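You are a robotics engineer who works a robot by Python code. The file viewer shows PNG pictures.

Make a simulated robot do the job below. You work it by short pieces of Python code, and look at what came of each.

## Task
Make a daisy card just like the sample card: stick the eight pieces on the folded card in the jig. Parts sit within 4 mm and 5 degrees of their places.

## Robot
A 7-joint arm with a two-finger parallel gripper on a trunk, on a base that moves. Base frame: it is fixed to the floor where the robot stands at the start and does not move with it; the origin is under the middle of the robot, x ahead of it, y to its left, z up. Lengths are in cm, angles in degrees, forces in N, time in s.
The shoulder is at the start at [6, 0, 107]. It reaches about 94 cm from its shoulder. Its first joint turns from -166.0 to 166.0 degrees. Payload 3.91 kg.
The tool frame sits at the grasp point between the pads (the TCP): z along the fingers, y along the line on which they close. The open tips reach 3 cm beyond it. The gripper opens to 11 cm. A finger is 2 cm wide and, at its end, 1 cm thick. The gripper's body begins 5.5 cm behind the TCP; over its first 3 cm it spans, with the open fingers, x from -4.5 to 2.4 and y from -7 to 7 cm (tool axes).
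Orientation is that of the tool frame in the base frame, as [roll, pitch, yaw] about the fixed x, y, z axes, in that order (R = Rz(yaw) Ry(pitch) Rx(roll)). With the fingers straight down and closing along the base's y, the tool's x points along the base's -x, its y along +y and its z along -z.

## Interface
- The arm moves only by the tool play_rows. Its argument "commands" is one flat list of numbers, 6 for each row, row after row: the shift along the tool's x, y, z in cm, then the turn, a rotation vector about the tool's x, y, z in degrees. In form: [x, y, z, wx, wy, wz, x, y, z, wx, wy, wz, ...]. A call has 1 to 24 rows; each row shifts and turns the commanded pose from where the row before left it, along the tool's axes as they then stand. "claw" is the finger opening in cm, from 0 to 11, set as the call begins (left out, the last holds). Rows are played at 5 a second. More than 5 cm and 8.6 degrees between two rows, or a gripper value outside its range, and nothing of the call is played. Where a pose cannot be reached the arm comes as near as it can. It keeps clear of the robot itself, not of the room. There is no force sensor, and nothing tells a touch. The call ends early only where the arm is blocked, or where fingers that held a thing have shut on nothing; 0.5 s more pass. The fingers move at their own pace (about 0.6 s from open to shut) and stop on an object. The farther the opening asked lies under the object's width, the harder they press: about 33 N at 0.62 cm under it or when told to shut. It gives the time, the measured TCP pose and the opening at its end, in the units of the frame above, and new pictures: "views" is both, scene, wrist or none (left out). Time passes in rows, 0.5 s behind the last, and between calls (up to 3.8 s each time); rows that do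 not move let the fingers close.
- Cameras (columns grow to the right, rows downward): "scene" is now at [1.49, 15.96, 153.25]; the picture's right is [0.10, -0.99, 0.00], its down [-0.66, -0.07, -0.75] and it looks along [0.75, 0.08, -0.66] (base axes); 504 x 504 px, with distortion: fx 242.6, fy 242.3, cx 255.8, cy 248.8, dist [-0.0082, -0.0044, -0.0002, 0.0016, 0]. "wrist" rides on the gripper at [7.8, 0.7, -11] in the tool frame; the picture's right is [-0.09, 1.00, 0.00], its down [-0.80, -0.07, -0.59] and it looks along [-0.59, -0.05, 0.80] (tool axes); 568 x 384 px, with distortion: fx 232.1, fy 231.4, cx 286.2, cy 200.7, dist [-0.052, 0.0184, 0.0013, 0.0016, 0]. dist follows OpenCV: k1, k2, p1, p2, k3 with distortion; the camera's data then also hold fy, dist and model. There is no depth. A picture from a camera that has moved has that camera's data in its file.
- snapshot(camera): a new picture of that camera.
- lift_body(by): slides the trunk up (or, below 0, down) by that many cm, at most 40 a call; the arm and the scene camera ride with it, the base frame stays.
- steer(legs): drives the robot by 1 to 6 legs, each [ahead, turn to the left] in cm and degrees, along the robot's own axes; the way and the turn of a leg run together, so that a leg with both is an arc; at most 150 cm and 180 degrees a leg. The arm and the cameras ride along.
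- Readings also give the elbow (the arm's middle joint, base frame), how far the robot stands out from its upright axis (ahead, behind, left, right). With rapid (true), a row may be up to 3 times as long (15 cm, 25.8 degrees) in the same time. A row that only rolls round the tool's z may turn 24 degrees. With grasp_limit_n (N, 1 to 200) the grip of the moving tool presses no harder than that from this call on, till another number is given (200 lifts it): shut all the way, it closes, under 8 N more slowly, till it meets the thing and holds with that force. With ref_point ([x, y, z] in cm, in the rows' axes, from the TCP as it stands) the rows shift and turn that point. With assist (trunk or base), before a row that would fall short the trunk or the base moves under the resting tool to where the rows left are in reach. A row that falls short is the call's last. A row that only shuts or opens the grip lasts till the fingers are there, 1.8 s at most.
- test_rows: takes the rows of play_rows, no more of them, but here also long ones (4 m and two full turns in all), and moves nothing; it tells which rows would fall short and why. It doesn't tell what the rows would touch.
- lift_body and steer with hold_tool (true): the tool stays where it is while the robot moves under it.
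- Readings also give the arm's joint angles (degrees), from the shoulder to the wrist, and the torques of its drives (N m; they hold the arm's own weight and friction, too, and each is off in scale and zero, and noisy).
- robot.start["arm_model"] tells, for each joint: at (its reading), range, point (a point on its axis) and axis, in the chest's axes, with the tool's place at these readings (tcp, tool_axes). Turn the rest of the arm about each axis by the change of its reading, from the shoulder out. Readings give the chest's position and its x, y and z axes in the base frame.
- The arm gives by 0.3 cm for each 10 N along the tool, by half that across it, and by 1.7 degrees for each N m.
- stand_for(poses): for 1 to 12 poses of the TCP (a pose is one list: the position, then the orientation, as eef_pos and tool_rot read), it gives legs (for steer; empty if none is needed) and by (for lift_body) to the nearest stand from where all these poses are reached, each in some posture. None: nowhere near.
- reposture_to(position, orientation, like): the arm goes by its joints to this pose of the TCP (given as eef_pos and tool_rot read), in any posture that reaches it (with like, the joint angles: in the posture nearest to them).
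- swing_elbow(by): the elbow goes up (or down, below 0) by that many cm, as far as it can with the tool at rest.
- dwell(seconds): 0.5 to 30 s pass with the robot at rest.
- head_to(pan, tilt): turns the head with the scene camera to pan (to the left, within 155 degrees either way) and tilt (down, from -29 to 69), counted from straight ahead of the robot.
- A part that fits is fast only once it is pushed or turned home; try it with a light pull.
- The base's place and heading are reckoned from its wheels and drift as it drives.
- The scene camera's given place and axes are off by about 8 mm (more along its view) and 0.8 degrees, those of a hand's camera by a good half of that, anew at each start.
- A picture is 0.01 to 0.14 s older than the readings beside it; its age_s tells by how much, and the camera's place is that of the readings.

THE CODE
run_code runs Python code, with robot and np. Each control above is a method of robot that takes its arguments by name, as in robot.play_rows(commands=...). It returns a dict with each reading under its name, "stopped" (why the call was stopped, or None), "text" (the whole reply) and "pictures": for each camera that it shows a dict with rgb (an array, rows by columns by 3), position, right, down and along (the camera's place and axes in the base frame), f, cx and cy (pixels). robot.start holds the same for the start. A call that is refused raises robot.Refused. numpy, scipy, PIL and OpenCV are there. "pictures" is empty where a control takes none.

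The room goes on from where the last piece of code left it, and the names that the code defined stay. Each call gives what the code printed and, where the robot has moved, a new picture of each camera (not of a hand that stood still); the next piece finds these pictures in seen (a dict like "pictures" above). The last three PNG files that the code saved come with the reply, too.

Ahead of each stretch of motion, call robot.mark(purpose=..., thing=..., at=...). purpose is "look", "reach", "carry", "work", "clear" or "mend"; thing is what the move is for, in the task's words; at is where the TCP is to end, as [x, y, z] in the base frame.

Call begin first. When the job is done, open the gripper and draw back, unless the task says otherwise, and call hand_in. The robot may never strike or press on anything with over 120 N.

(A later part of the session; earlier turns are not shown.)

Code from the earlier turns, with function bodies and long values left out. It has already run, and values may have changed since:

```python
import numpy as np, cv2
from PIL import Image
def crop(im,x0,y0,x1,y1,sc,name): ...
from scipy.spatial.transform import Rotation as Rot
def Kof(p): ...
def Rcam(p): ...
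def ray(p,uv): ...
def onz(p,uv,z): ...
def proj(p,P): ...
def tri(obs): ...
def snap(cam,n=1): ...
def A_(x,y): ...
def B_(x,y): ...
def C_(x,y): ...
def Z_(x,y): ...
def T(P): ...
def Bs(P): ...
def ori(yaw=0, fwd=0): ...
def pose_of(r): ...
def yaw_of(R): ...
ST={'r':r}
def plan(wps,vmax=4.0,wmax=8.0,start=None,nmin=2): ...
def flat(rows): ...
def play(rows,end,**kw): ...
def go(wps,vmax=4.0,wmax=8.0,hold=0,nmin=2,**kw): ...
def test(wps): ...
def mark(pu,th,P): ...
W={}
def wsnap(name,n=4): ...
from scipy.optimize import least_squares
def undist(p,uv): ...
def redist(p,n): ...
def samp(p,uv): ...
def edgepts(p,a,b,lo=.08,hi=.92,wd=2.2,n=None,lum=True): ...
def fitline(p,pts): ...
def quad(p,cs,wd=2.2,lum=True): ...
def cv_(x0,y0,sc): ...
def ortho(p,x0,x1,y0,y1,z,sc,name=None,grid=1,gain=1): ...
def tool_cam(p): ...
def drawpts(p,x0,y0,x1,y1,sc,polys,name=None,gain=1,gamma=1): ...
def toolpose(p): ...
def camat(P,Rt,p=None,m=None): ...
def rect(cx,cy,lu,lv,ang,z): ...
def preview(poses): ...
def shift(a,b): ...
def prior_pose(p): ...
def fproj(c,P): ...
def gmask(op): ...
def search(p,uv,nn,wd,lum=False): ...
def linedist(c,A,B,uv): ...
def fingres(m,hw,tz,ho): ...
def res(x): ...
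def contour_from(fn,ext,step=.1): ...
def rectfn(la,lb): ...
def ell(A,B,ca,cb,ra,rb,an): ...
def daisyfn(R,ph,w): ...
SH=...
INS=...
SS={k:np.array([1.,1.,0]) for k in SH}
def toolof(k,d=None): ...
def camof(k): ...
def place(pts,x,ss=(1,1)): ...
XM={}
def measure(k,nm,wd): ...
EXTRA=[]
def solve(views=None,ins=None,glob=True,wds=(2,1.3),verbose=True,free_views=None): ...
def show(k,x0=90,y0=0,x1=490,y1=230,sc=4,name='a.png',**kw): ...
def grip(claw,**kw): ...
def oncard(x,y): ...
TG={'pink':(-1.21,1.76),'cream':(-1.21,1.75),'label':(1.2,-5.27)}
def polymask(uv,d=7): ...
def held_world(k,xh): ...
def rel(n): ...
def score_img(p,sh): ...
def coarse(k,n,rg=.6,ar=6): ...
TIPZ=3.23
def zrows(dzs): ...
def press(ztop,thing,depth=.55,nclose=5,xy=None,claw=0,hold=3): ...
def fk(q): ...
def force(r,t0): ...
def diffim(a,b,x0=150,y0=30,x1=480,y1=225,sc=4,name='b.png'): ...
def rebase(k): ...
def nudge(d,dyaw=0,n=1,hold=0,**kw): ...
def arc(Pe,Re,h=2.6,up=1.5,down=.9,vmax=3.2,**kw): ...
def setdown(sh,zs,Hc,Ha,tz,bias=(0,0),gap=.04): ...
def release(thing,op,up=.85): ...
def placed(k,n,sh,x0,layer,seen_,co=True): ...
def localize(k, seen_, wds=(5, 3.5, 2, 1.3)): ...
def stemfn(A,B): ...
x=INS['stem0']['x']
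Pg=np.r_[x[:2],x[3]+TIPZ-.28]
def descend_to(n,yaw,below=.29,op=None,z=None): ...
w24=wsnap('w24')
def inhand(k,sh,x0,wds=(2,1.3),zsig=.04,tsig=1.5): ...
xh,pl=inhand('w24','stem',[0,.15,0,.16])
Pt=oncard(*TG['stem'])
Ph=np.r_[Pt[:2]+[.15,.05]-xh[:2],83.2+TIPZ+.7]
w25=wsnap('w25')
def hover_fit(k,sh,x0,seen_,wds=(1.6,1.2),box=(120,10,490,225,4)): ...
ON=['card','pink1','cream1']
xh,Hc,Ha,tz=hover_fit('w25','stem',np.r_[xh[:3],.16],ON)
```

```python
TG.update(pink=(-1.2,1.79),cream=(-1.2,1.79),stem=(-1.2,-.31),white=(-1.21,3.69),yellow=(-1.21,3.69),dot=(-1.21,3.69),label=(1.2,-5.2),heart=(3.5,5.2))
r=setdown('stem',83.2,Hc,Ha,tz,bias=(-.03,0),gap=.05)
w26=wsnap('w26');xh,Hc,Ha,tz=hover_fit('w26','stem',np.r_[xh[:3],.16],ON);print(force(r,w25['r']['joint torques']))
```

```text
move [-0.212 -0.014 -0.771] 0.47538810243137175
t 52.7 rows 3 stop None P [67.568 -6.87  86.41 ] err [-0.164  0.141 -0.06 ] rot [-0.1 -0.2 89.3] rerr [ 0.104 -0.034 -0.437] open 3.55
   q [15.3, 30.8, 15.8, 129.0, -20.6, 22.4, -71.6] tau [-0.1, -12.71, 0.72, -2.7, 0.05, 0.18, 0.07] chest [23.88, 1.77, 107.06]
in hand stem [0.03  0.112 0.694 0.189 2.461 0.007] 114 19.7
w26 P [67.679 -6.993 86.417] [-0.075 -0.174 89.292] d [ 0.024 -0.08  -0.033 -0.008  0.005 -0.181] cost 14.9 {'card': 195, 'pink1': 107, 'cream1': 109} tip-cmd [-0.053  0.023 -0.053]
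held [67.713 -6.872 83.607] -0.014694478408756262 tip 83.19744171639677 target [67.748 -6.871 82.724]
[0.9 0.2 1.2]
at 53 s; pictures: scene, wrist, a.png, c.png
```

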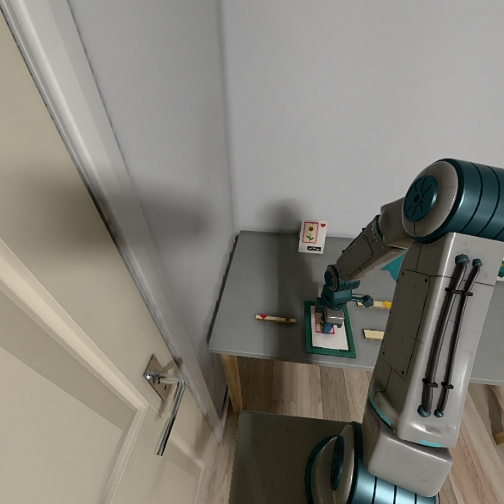

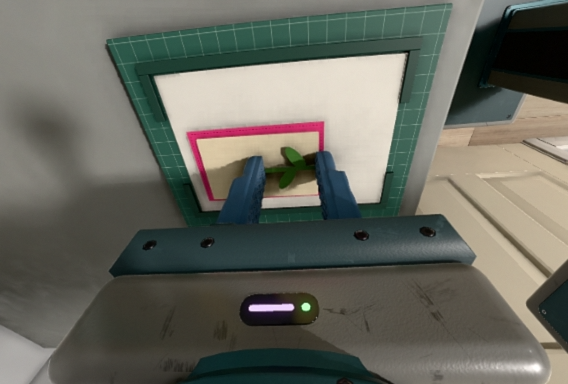

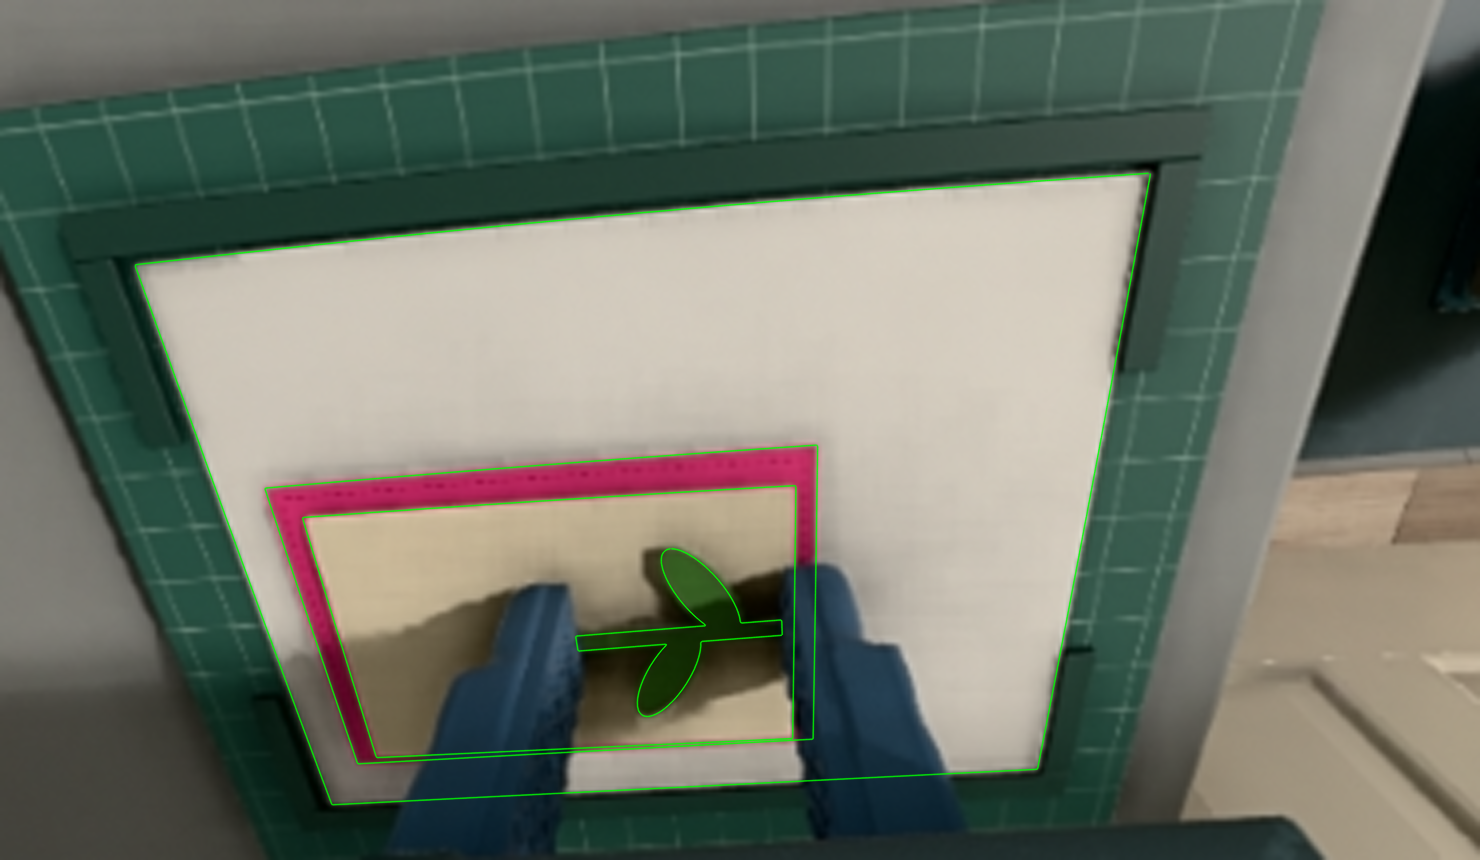

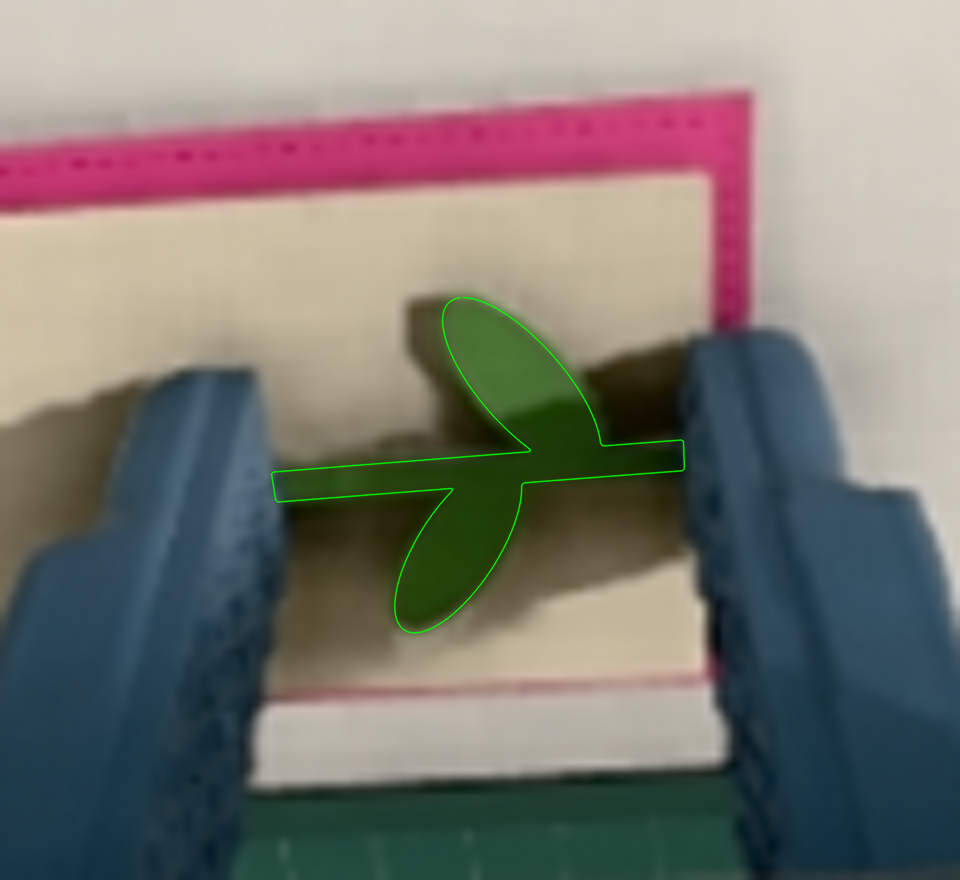

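```python
def placed(k,n,sh,x0,layer,seen_,co=True,box=(210,105,370,220,9)):
    localize(k,seen_)
    INS[n]=dict(sh=sh,x=np.array(x0,float),views=[k],layer=layer);ZP[n]=x0[3]
    if co:coarse(k,n,.3,6)
    solve(views=[k],ins=[n],glob=False,wds=(1.6,1.3),free_views=[]);rel(n);rebase(k);show(k,*box,gamma=.8);drawpts(W[k],*box,[],'b.png',gamma=.8)
ZP={}
EXTRA.append(lambda X,ss,dv:np.array([(X[n][3]-z)/.02 for n,z in ZP.items()]+[0]))
r=release("the stem piece",4.2)
w27=wsnap('w27');placed('w27','stem1','stem',[67.68,-6.86,-1,83.44],3,ON)
```

```text
t 54.3 rows 5 stop None P [67.558 -6.994 87.21 ] err [-0.12  -0.001 -0.057] rot [-0.2 -0.2 89.5] rerr [ 0.025 -0.125  0.208] open 4.15
   q [16.3, 29.5, 16.7, 129.0, -20.1, 23.7, -72.6] tau [0.38, -12.85, 1.1, -3.83, 0.1, 0.11, 0.03] chest [23.88, 1.77, 107.06]
w27 P [67.688 -7.107 87.291] [-0.122 -0.18  89.533] d [ 0.071 -0.134  0.019 -0.016  0.02   0.106] cost 15.0 {'card': 191, 'pink1': 102, 'cream1': 108} tip-cmd [ 0.012 -0.114  0.024]
coarse stem1 0.72 [0. 0. 0. 0.]
stem1 [67.66  -6.863 -0.997 83.448] +- [0.011 0.013 0.437 0.02 ]
{('w27', 'card'): (191, 0.07), ('w27', 'pink1'): (102, 0.15), ('w27', 'cream1'): (106, 0.14), ('w27', 'stem1'): (121, 0.36)}
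stem1 err mm: right -0.1 up -0.9  turn 0.1  height 7.2
at 54 s; pictures: scene, wrist, a.png, b.png
```

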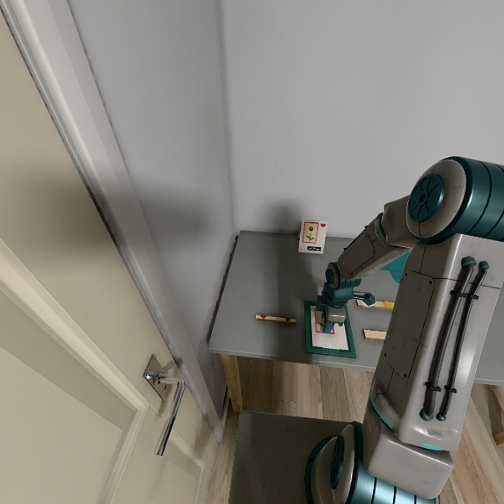

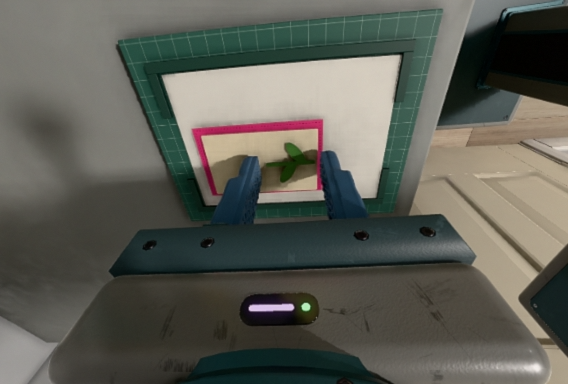

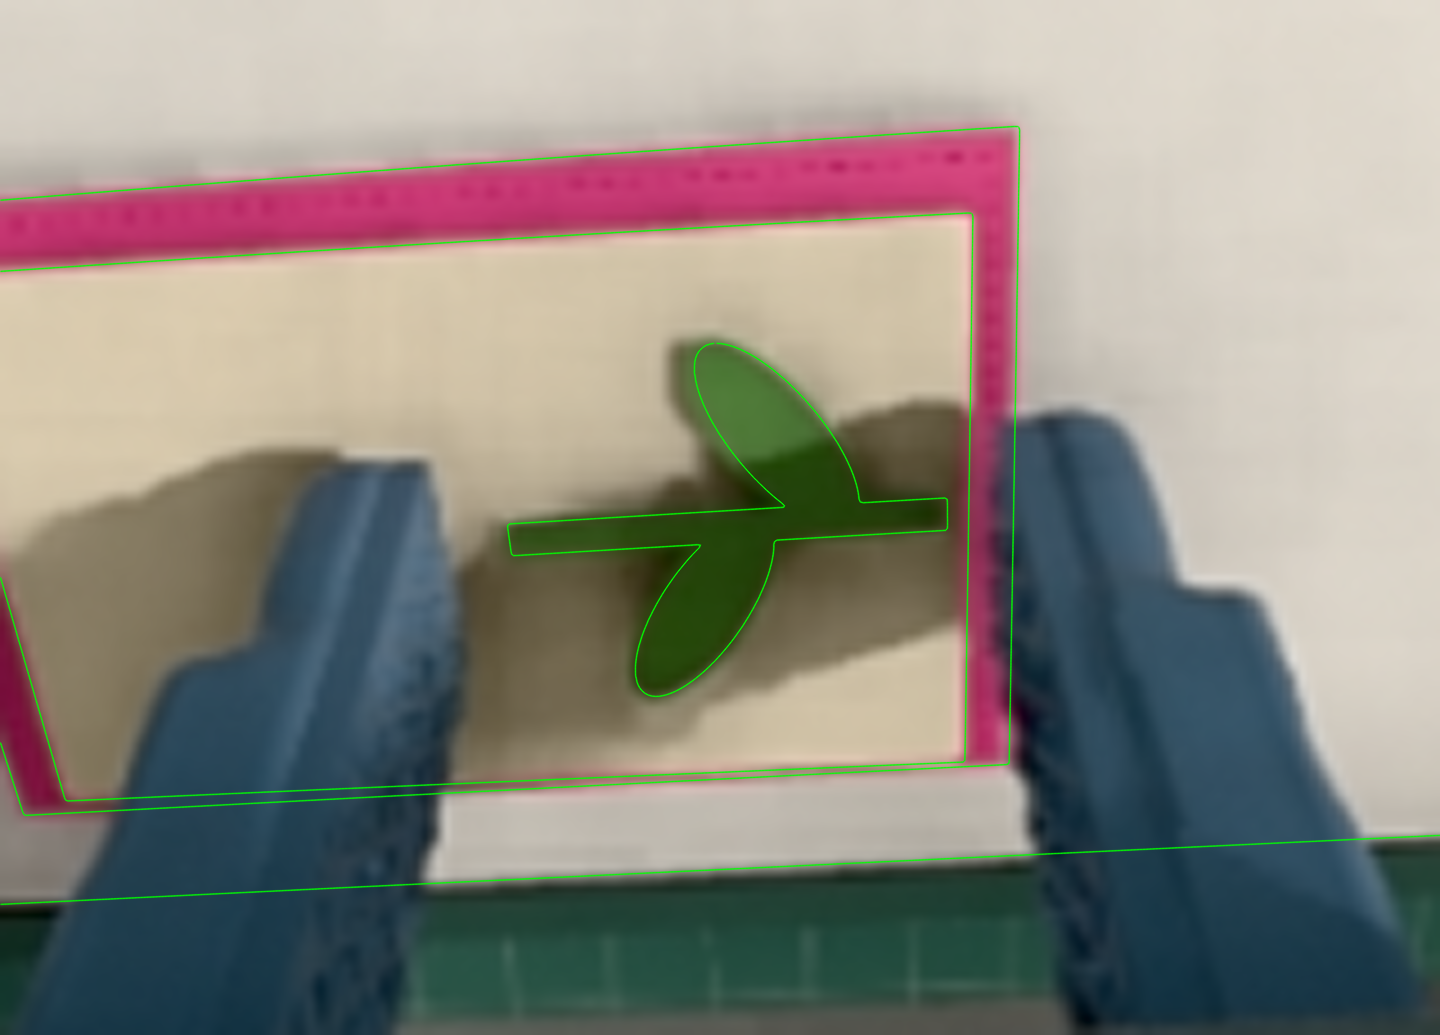

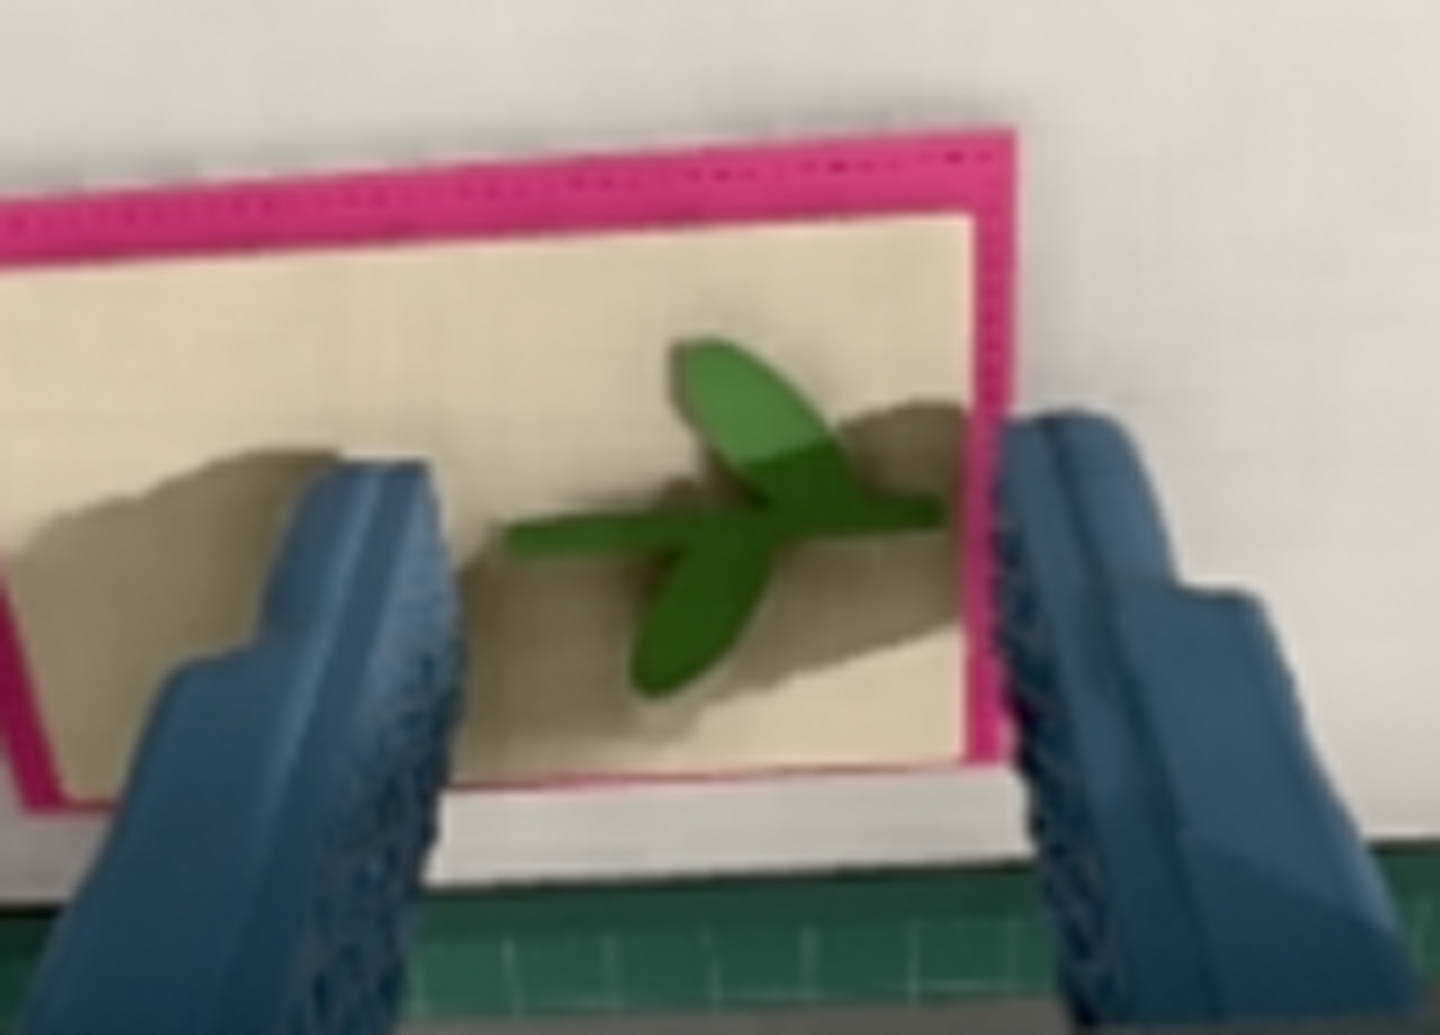

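```python
def press(ztop,thing,depth=.55,nclose=4,xy=None,claw=.3,hold=4):
    P0,Rc=ST['cmd'];zc=ztop+3.2;P1=P0.copy();P1[2]=zc+.24
    if xy is not None:P1[:2]=np.array(xy)+.1*Rc[:2,0]
    P2=P1.copy();P2[2]=zc-depth
    assert P0[2]>zc+.24
    mark("work",thing,[P2[0],P2[1],zc])
    rows=np.r_[np.tile(np.r_[Rc.T@(P1-P0)/nclose,0,0,0],(nclose,1)),np.tile(np.r_[Rc.T@(P2-P1)/3,0,0,0],(3,1)),np.zeros((hold,6))]
    t0=np.array(ST['r']['joint torques'])
    r=play(rows,(P2,Rc),claw=claw,grasp_limit_n=200);r['contact']=True
    print('force est',force(r,t0));return r
r=press(83.44,"the stem piece",xy=INS['stem1']['x'][:2]-[.05,0])
w28=wsnap('w28');localize('w28',ON);INS['stem1']['views']+=['w28'];show('w28',170,105,370,220,7,gamma=.8);INS['stem1']['views'].remove('w28')
```

```text
t 56.6 rows 11 stop None P [67.473 -6.775 86.56 ] err [-0.136  0.188  0.47 ] rot [-0.3 -0.3 89.7] rerr [ 0.118 -0.179  0.167] open 0.33
   q [15.2, 30.5, 15.9, 129.1, -20.8, 22.5, -71.5] tau [0.11, -8.71, 0.37, -1.88, 0.06, -0.19, 0.03] chest [23.87, 1.7, 107.0]
force est [-0.9 -0.  12.7]
w28 P [67.584 -6.86  86.616] [-0.308 -0.213 89.541] d [ 0.095 -0.054  0.031 -0.082 -0.019 -0.115] cost 9.2 {'card': 207, 'pink1': 116, 'cream1': 112} tip-cmd [-0.016  0.105  0.526]
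at 57 s; pictures: scene, wrist, a.png
```

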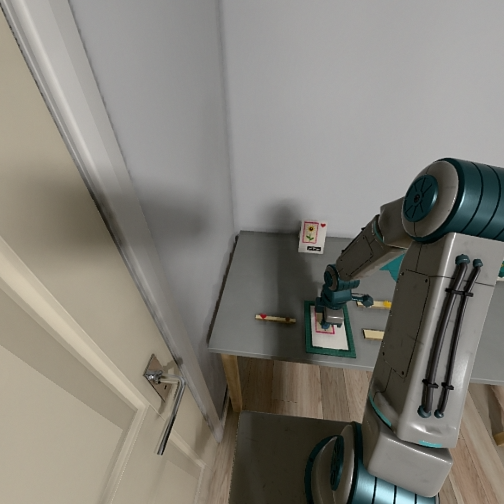

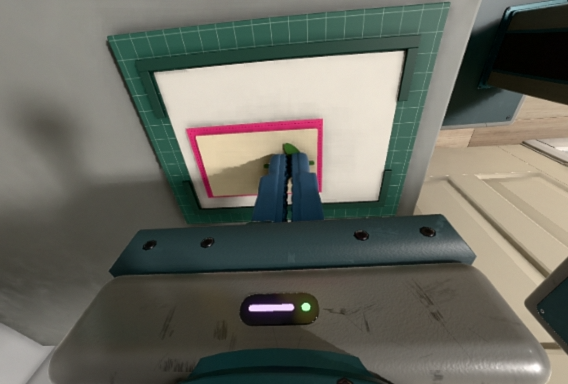

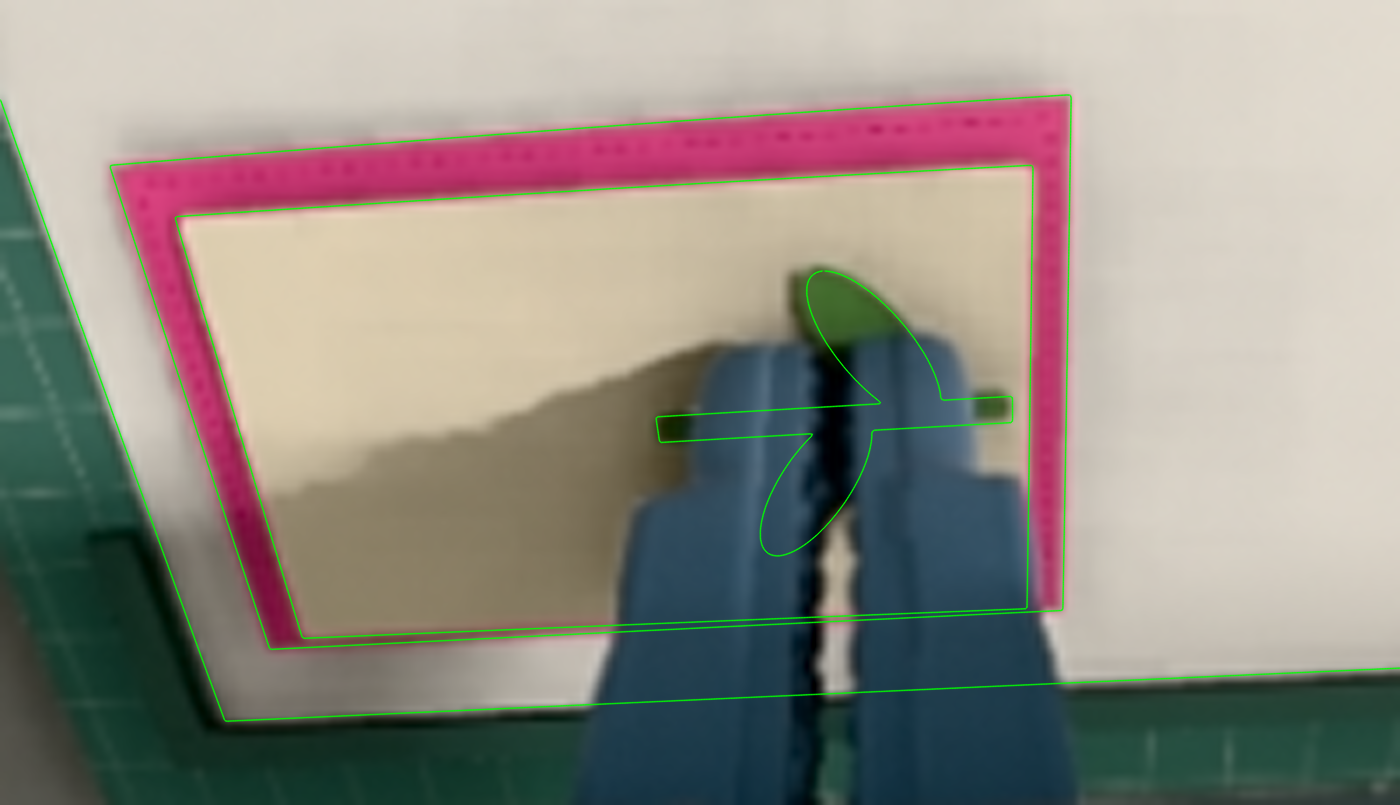

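```python
x=INS['label0']['x'];Pg=np.r_[x[:2],83.24+TIPZ-.28]
mark("reach","the label piece",Pg)
r=arc(Pg+[-.1,-.15,1.0],ori(88.9),h=4.0,up=2.0,down=.8,vmax=4.2,claw=7.0)
w29=wsnap('w29')
INS['label0']['views']+=['w29'];camof('w29')
INS['labelG']=dict(sh='label',x=np.r_[x[:3],83.26],views=['w29']);INS['label0']['views'].remove('w29');ZP['labelG']=83.26
coarse('w29','labelG',.4,2);solve(views=['w29'],ins=['labelG'],glob=False,free_views=[]);rebase('w29');show('w29',170,60,410,230,5)
print(toolof('w29')[0],yaw_of(toolof('w29')[1]))
xh,_=inhand('w29','label',np.r_[INS['labelG']['x'][:2]-toolof('w29')[0][:2],90,83.26-toolof('w29')[0][2]+3],zsig=.5,tsig=.2)
Pt=oncard(*TG['label']);test([(Pg,ori(88.9)),(Pg+[0,0,2],ori(88.9)),(Pt+[0,0,6],ori(-1.1)),(Pt+[0,0,2.6],ori(-1.1))])
```

```text
t 59.0 rows 10 stop None P [ 65.93  -37.445  87.28 ] err [0.04  0.206 0.09 ] rot [-0.1 -0.1 89.2] rerr [ 0.098 -0.102  0.3  ] open 7.01
   q [55.1, 38.9, 18.4, 109.5, -20.1, 34.7, -112.8] tau [-0.18, -16.37, 1.2, -4.35, -0.01, -0.04, 0.06] chest [23.9, 1.7, 107.07]
coarse labelG 0.47 [-0.1 -0.1  0.   0. ]
labelG [ 65.874 -37.614  88.768  83.271] +- [0.011 0.011 0.239 0.019]
{('w29', 'labelG'): (99, 0.2)}
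[ 65.916 -37.508  87.233] [-0.054 -0.057 89.042]
in hand label [-0.041 -0.157 89.759 -0.866  0.061 -0.004] 100 4.2
every row is in reach
at 59 s; pictures: scene, wrist, a.png
```

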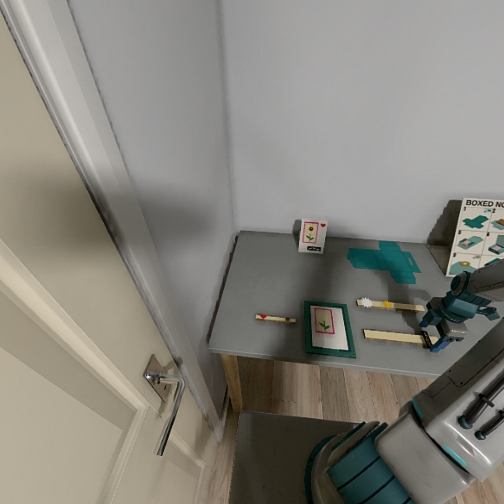

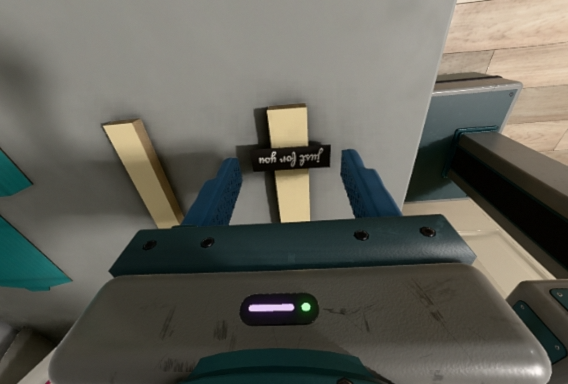

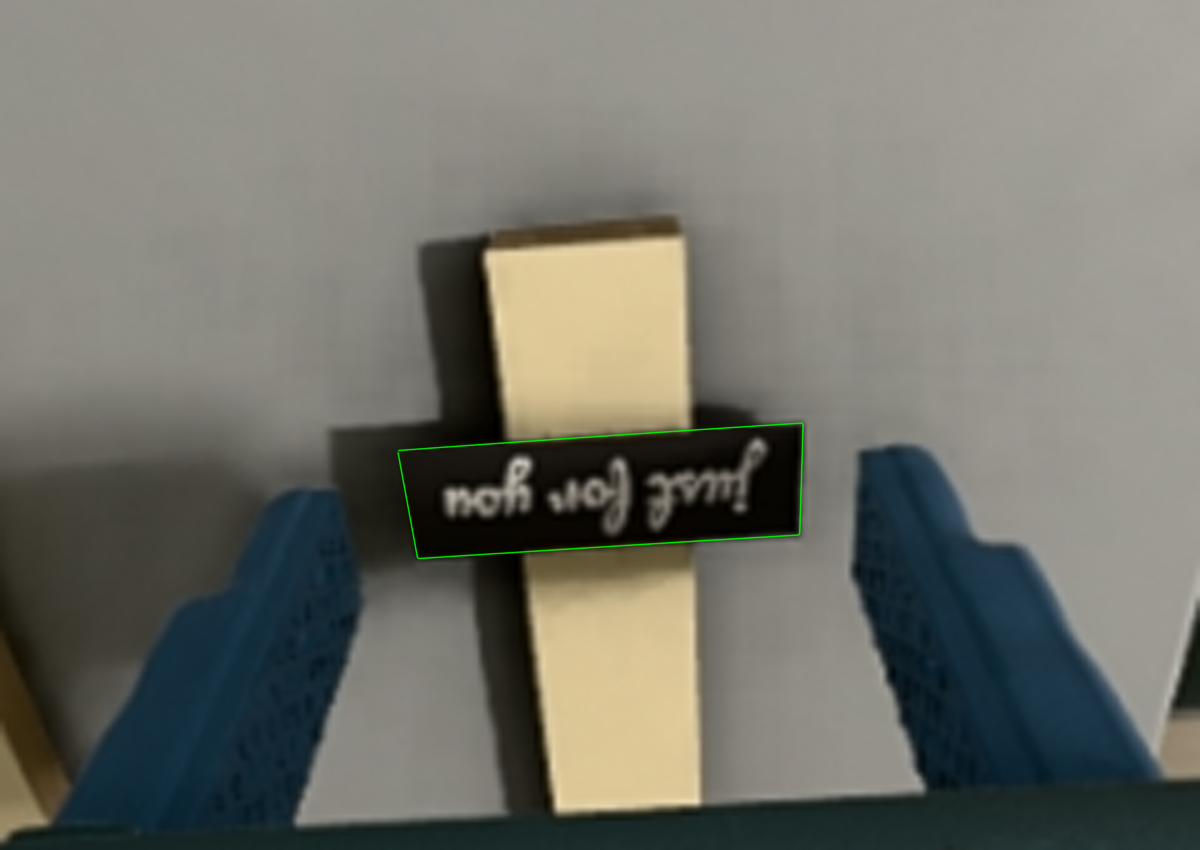

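```python
r=descend_to('labelG',88.8,z=83.28,op=6.4,below=.26)
r=grip(0,grasp_limit_n=3.5)
w30=wsnap('w30');camof('w30');rebase('w30');zh=83.28-toolof('w30')[0][2]+3;print(zh)
xh,pl=inhand('w30','label',[0,.08,90,zh],zsig=.07);drawpts(w30,210,120,370,220,8,[pl],'a.png',gamma=.8);
```

```text
move [-0.043 -0.206 -0.983]
t 59.9 rows 3 stop None P [ 65.965 -37.594  86.13 ] err [ 0.093  0.12  -0.12 ] rot [-0.2 -0.1 88.6] rerr [ 0.039 -0.147 -0.2  ] open 6.43
   q [54.8, 40.1, 17.8, 109.4, -20.5, 33.5, -112.2] tau [0.0, -16.07, 1.42, -4.49, 0.01, -0.06, 0.05] chest [23.89, 1.7, 107.07]
t 60.9 rows 1 stop None P [ 65.917 -37.609  86.11 ] err [ 0.045  0.105 -0.14 ] rot [-0.2 -0.1 88.6] rerr [ 0.039 -0.147 -0.2  ] open 5.78
   q [54.9, 40.1, 17.8, 109.4, -20.6, 33.5, -112.3] tau [0.21, -16.16, 1.56, -4.61, 0.04, 0.02, 0.03] chest [23.89, 1.7, 107.07]
0.09672716356655542
in hand label [ 0.988  0.122 90.386  0.113  0.969  0.389] 65 3.2
at 61 s; pictures: scene, wrist, a.png
```

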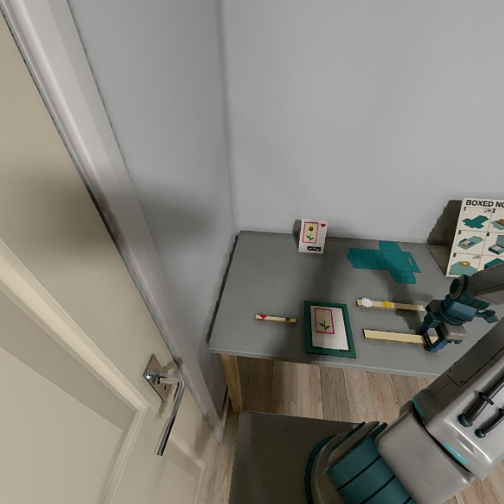

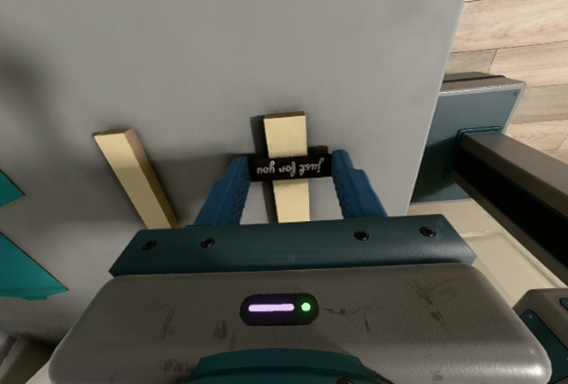

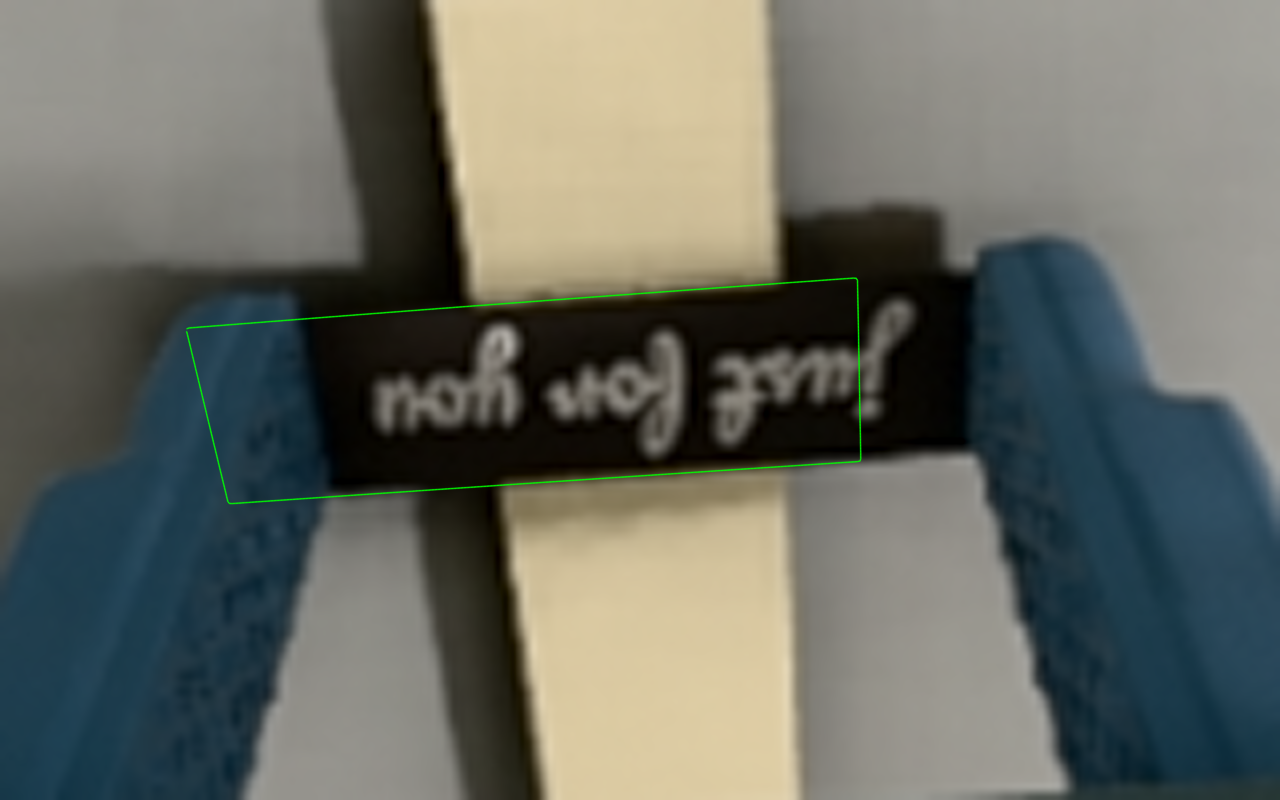

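```python
def inhand(k,sh,x0,wds=(2,1.3),zsig=.04,tsig=1.5,xsig=.05,asig=30):
    p=W[k];c=camat([0,0,3],ori(90),p);pts,nr,full=SH[sh];ss=SS[sh]
    x=np.r_[x0,0,0].astype(float);z0=x[3];a0=x[2];m=cv2.erode(gmask(p['r']['opening']).astype(np.uint8),np.ones((3,3),np.uint8))>0
    def pl(q,x): return Rot.from_rotvec([x[4],x[5],0],degrees=True).apply(place(q,[0,0,x[2],0],ss))+[x[0],x[1],x[3]]
    for wd in wds:
        uv=fproj(c,pl(pts,x));tg=fproj(c,pl(pts+.01*np.c_[-nr[:,1],nr[:,0]],x))-uv
        nn=np.c_[tg[:,1],-tg[:,0]];nn/=np.linalg.norm(nn,axis=1,keepdims=True);nn*=np.sign((nn*(fproj(c,pl(pts+.01*nr,x))-uv)).sum(1))[:,None]
        ii=np.where(~m[np.round(uv[:,1]).astype(int),np.round(uv[:,0]).astype(int)])[0]
        e,ok=search(p,uv[ii],nn[ii],wd);ii=ii[ok];e=e[ok]
        def rs(x):
            d=((fproj(c,pl(pts[ii],x))-e)*nn[ii]).sum(1)+ss[2]
            return np.r_[np.sign(d)*.5*np.sqrt(np.log1p((d/.5)**2))/.25*np.sqrt(min(1,16/len(d))),(x[3]-z0)/zsig,x[4:]/tsig,(x[0]-.02)/xsig,(x[2]-a0)/asig]
        so=least_squares(rs,x);x=so.x
    print('in hand',sh,x,len(ii),round(so.cost,1))
    return x,fproj(c,pl(full,x))
Pt=oncard(*TG['label']);Ph=np.r_[Pt[:2]+[-.12-.08,.08],82.72+TIPZ+.9]
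mark("carry","the label piece",Ph-[0,0,.9])
r=arc(Ph,ori(-1.3),h=3,vmax=3.8)
w31=wsnap('w31');ON=['card','pink1','cream1']
xh,Hc,Ha,tz=hover_fit('w31','label',[0.02,.12,90.3,.11],ON,box=(140,100,440,230,5))
```

```text
t 64.1 rows 14 stop None P [62.366 -9.034 86.79 ] err [-0.248  0.064 -0.06 ] rot [-0.  0. -1.] rerr [-0.   0.   0.3] open 5.78
   q [1.8, 25.5, -3.9, 138.0, 5.7, 16.7, -9.5] tau [0.48, -11.72, -0.27, -3.1, 0.03, 0.15, 0.01] chest [23.88, 1.73, 107.07]
in hand label [ 0.02   0.127 90.417  0.118  1.404  0.293] 88 2.4
w31 P [62.432 -8.994 86.796] [ 0.019 -0.048 -1.16 ] d [-0.065  0.045 -0.04   0.017 -0.049  0.012] cost 44.9 {'card': 66, 'pink1': 38, 'cream1': 31} tip-cmd [-0.179  0.104 -0.054]
held [62.561 -9.016 83.914] -0.7431228859135359 tip 83.5764788336339 target [62.814 -9.178 82.724]
at 64 s; pictures: scene, wrist, a.png, c.png
```

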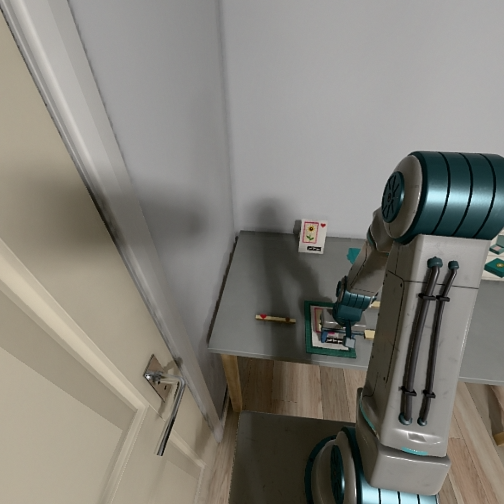

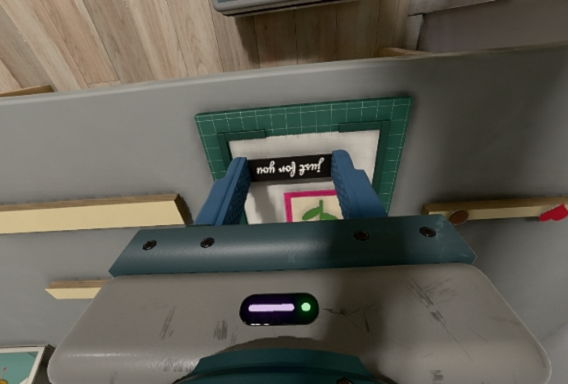

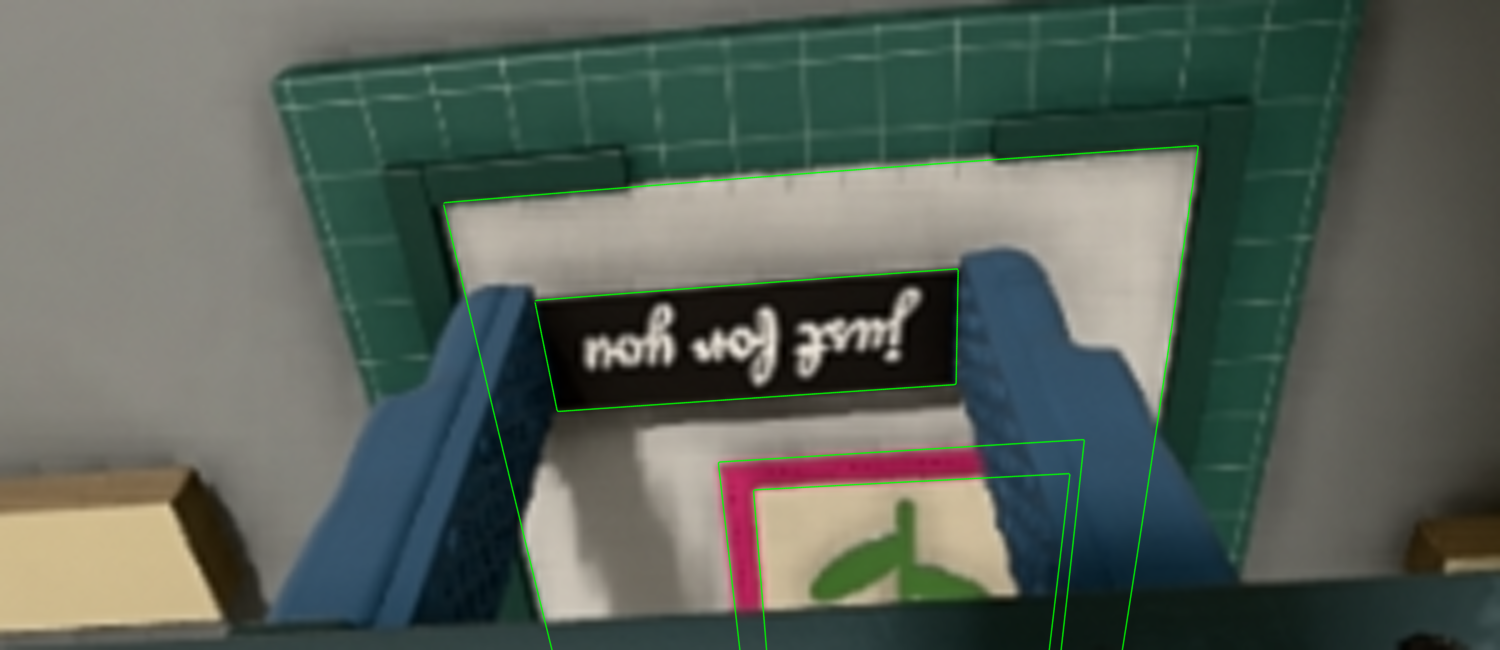

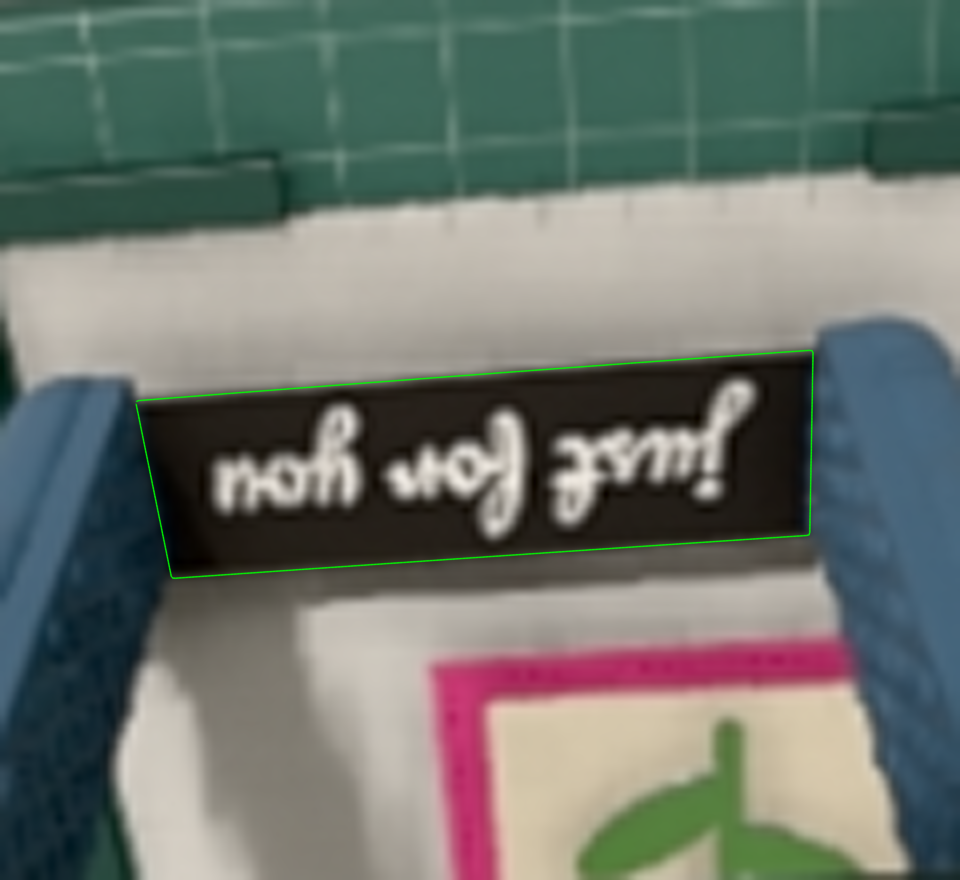

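```python
r=setdown('label',82.72,Hc,Ha,tz,bias=(-.02,0.02),gap=.08)
w32=wsnap('w32');xh,Hc,Ha,tz=hover_fit('w32','label',np.r_[xh[:3],.11],ON,box=(140,100,440,230,5));print(force(r,w31['r']['joint torques']))
```

```text
move [ 0.233 -0.141 -0.776] -0.34089854005158693
t 65.0 rows 3 stop None P [62.764 -9.263 86.08 ] err [ 0.099 -0.127  0.06 ] rot [ 0.   0.1 -1.7] rerr [-0.015  0.148 -0.199] open 5.78
   q [2.4, 27.0, -3.6, 137.4, 6.0, 15.7, -9.7] tau [0.37, -11.85, -0.3, -2.97, 0.06, 0.01, 0.03] chest [23.89, 1.72, 107.07]
in hand label [ 0.02   0.127 90.391  0.119  1.596  0.331] 88 2.8
w32 P [62.743 -9.248 86.025] [ 0.033 -0.042 -1.585] d [ 0.029 -0.061 -0.032  0.015 -0.052  0.008] cost 48.3 {'card': 71, 'pink1': 33, 'cream1': 27} tip-cmd [ 0.078 -0.112  0.005]
held [62.872 -9.27  83.144] -1.1942075993038372 tip 82.80537534805208 target [62.814 -9.178 82.724]
[-0.3 -0.   0.4]
at 65 s; pictures: scene, wrist, a.png, c.png
```

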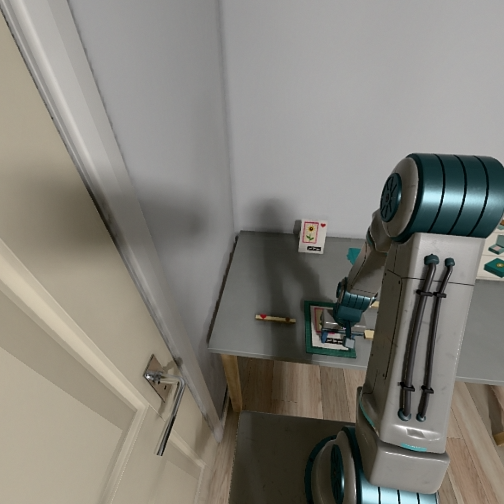

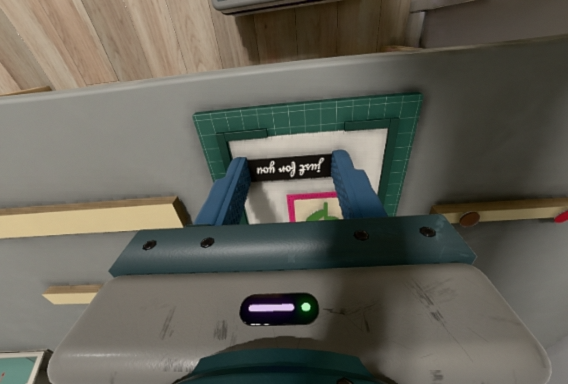

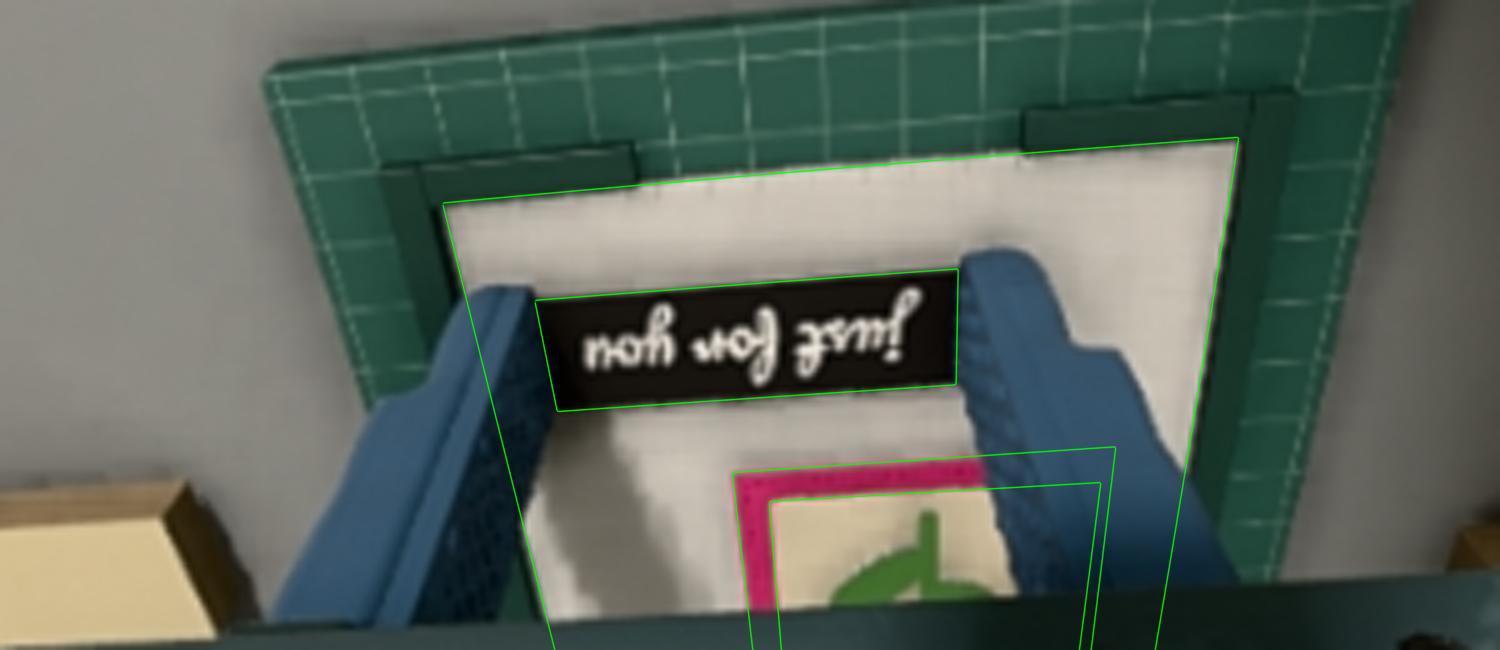

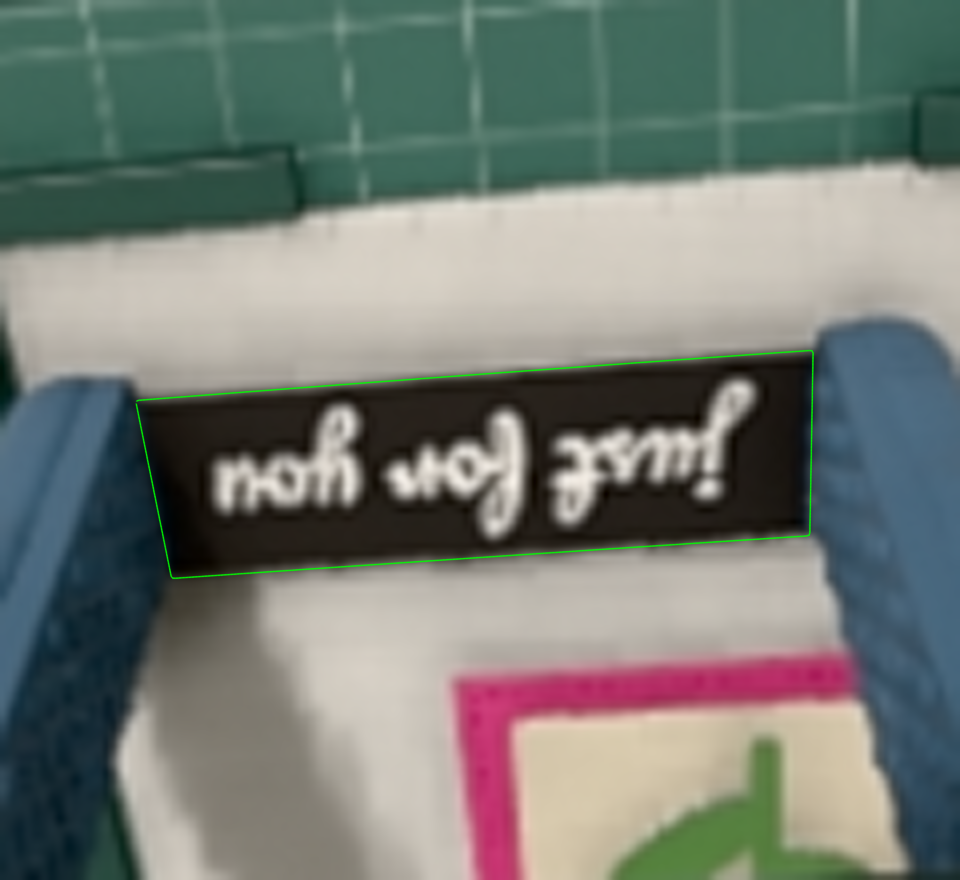

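```python
r=release("the label piece",6.15,up=.8)
w33=wsnap('w33');placed('w33','label1','label',[Hc[0],Hc[1],Ha,82.96],1,ON,box=(190,105,410,225,7))
c=camof('w31')
Image.fromarray(np.hstack([ortho(camof(k),66,72,2,16,83.24,70,gain=1.6) for k in('w1','w2','w31','w33')])).save('c.png')
```

```text
t 66.3 rows 5 stop None P [62.792 -9.304 86.81 ] err [ 0.049 -0.056 -0.015] rot [ 0.   0.1 -1.7] rerr [-0.029  0.143 -0.115] open 6.14
   q [2.3, 25.7, -3.9, 137.4, 5.7, 17.0, -9.6] tau [0.55, -11.36, -0.39, -3.24, 0.06, 0.14, 0.02] chest [23.88, 1.71, 107.07]
w33 P [62.76  -9.318 86.823] [ 0.015 -0.043 -1.572] d [-0.001 -0.055 -0.009 -0.    -0.042  0.058] cost 38.0 {'card': 78, 'pink1': 39, 'cream1': 32} tip-cmd [ 0.017 -0.07  -0.003]
coarse label1 0.81 [0. 0. 0. 0.]
label1 [62.849 -9.268 -1.367 82.965] +- [0.011 0.015 0.202 0.02 ]
{('w33', 'card'): (77, 0.27), ('w33', 'pink1'): (39, 0.15), ('w33', 'cream1'): (32, 0.24), ('w33', 'label1'): (108, 0.1)}
label1 err mm: right 0.9 up 0.4  turn -0.3  height 2.4
at 66 s; pictures: scene, wrist, a.png, b.png, c.png
```

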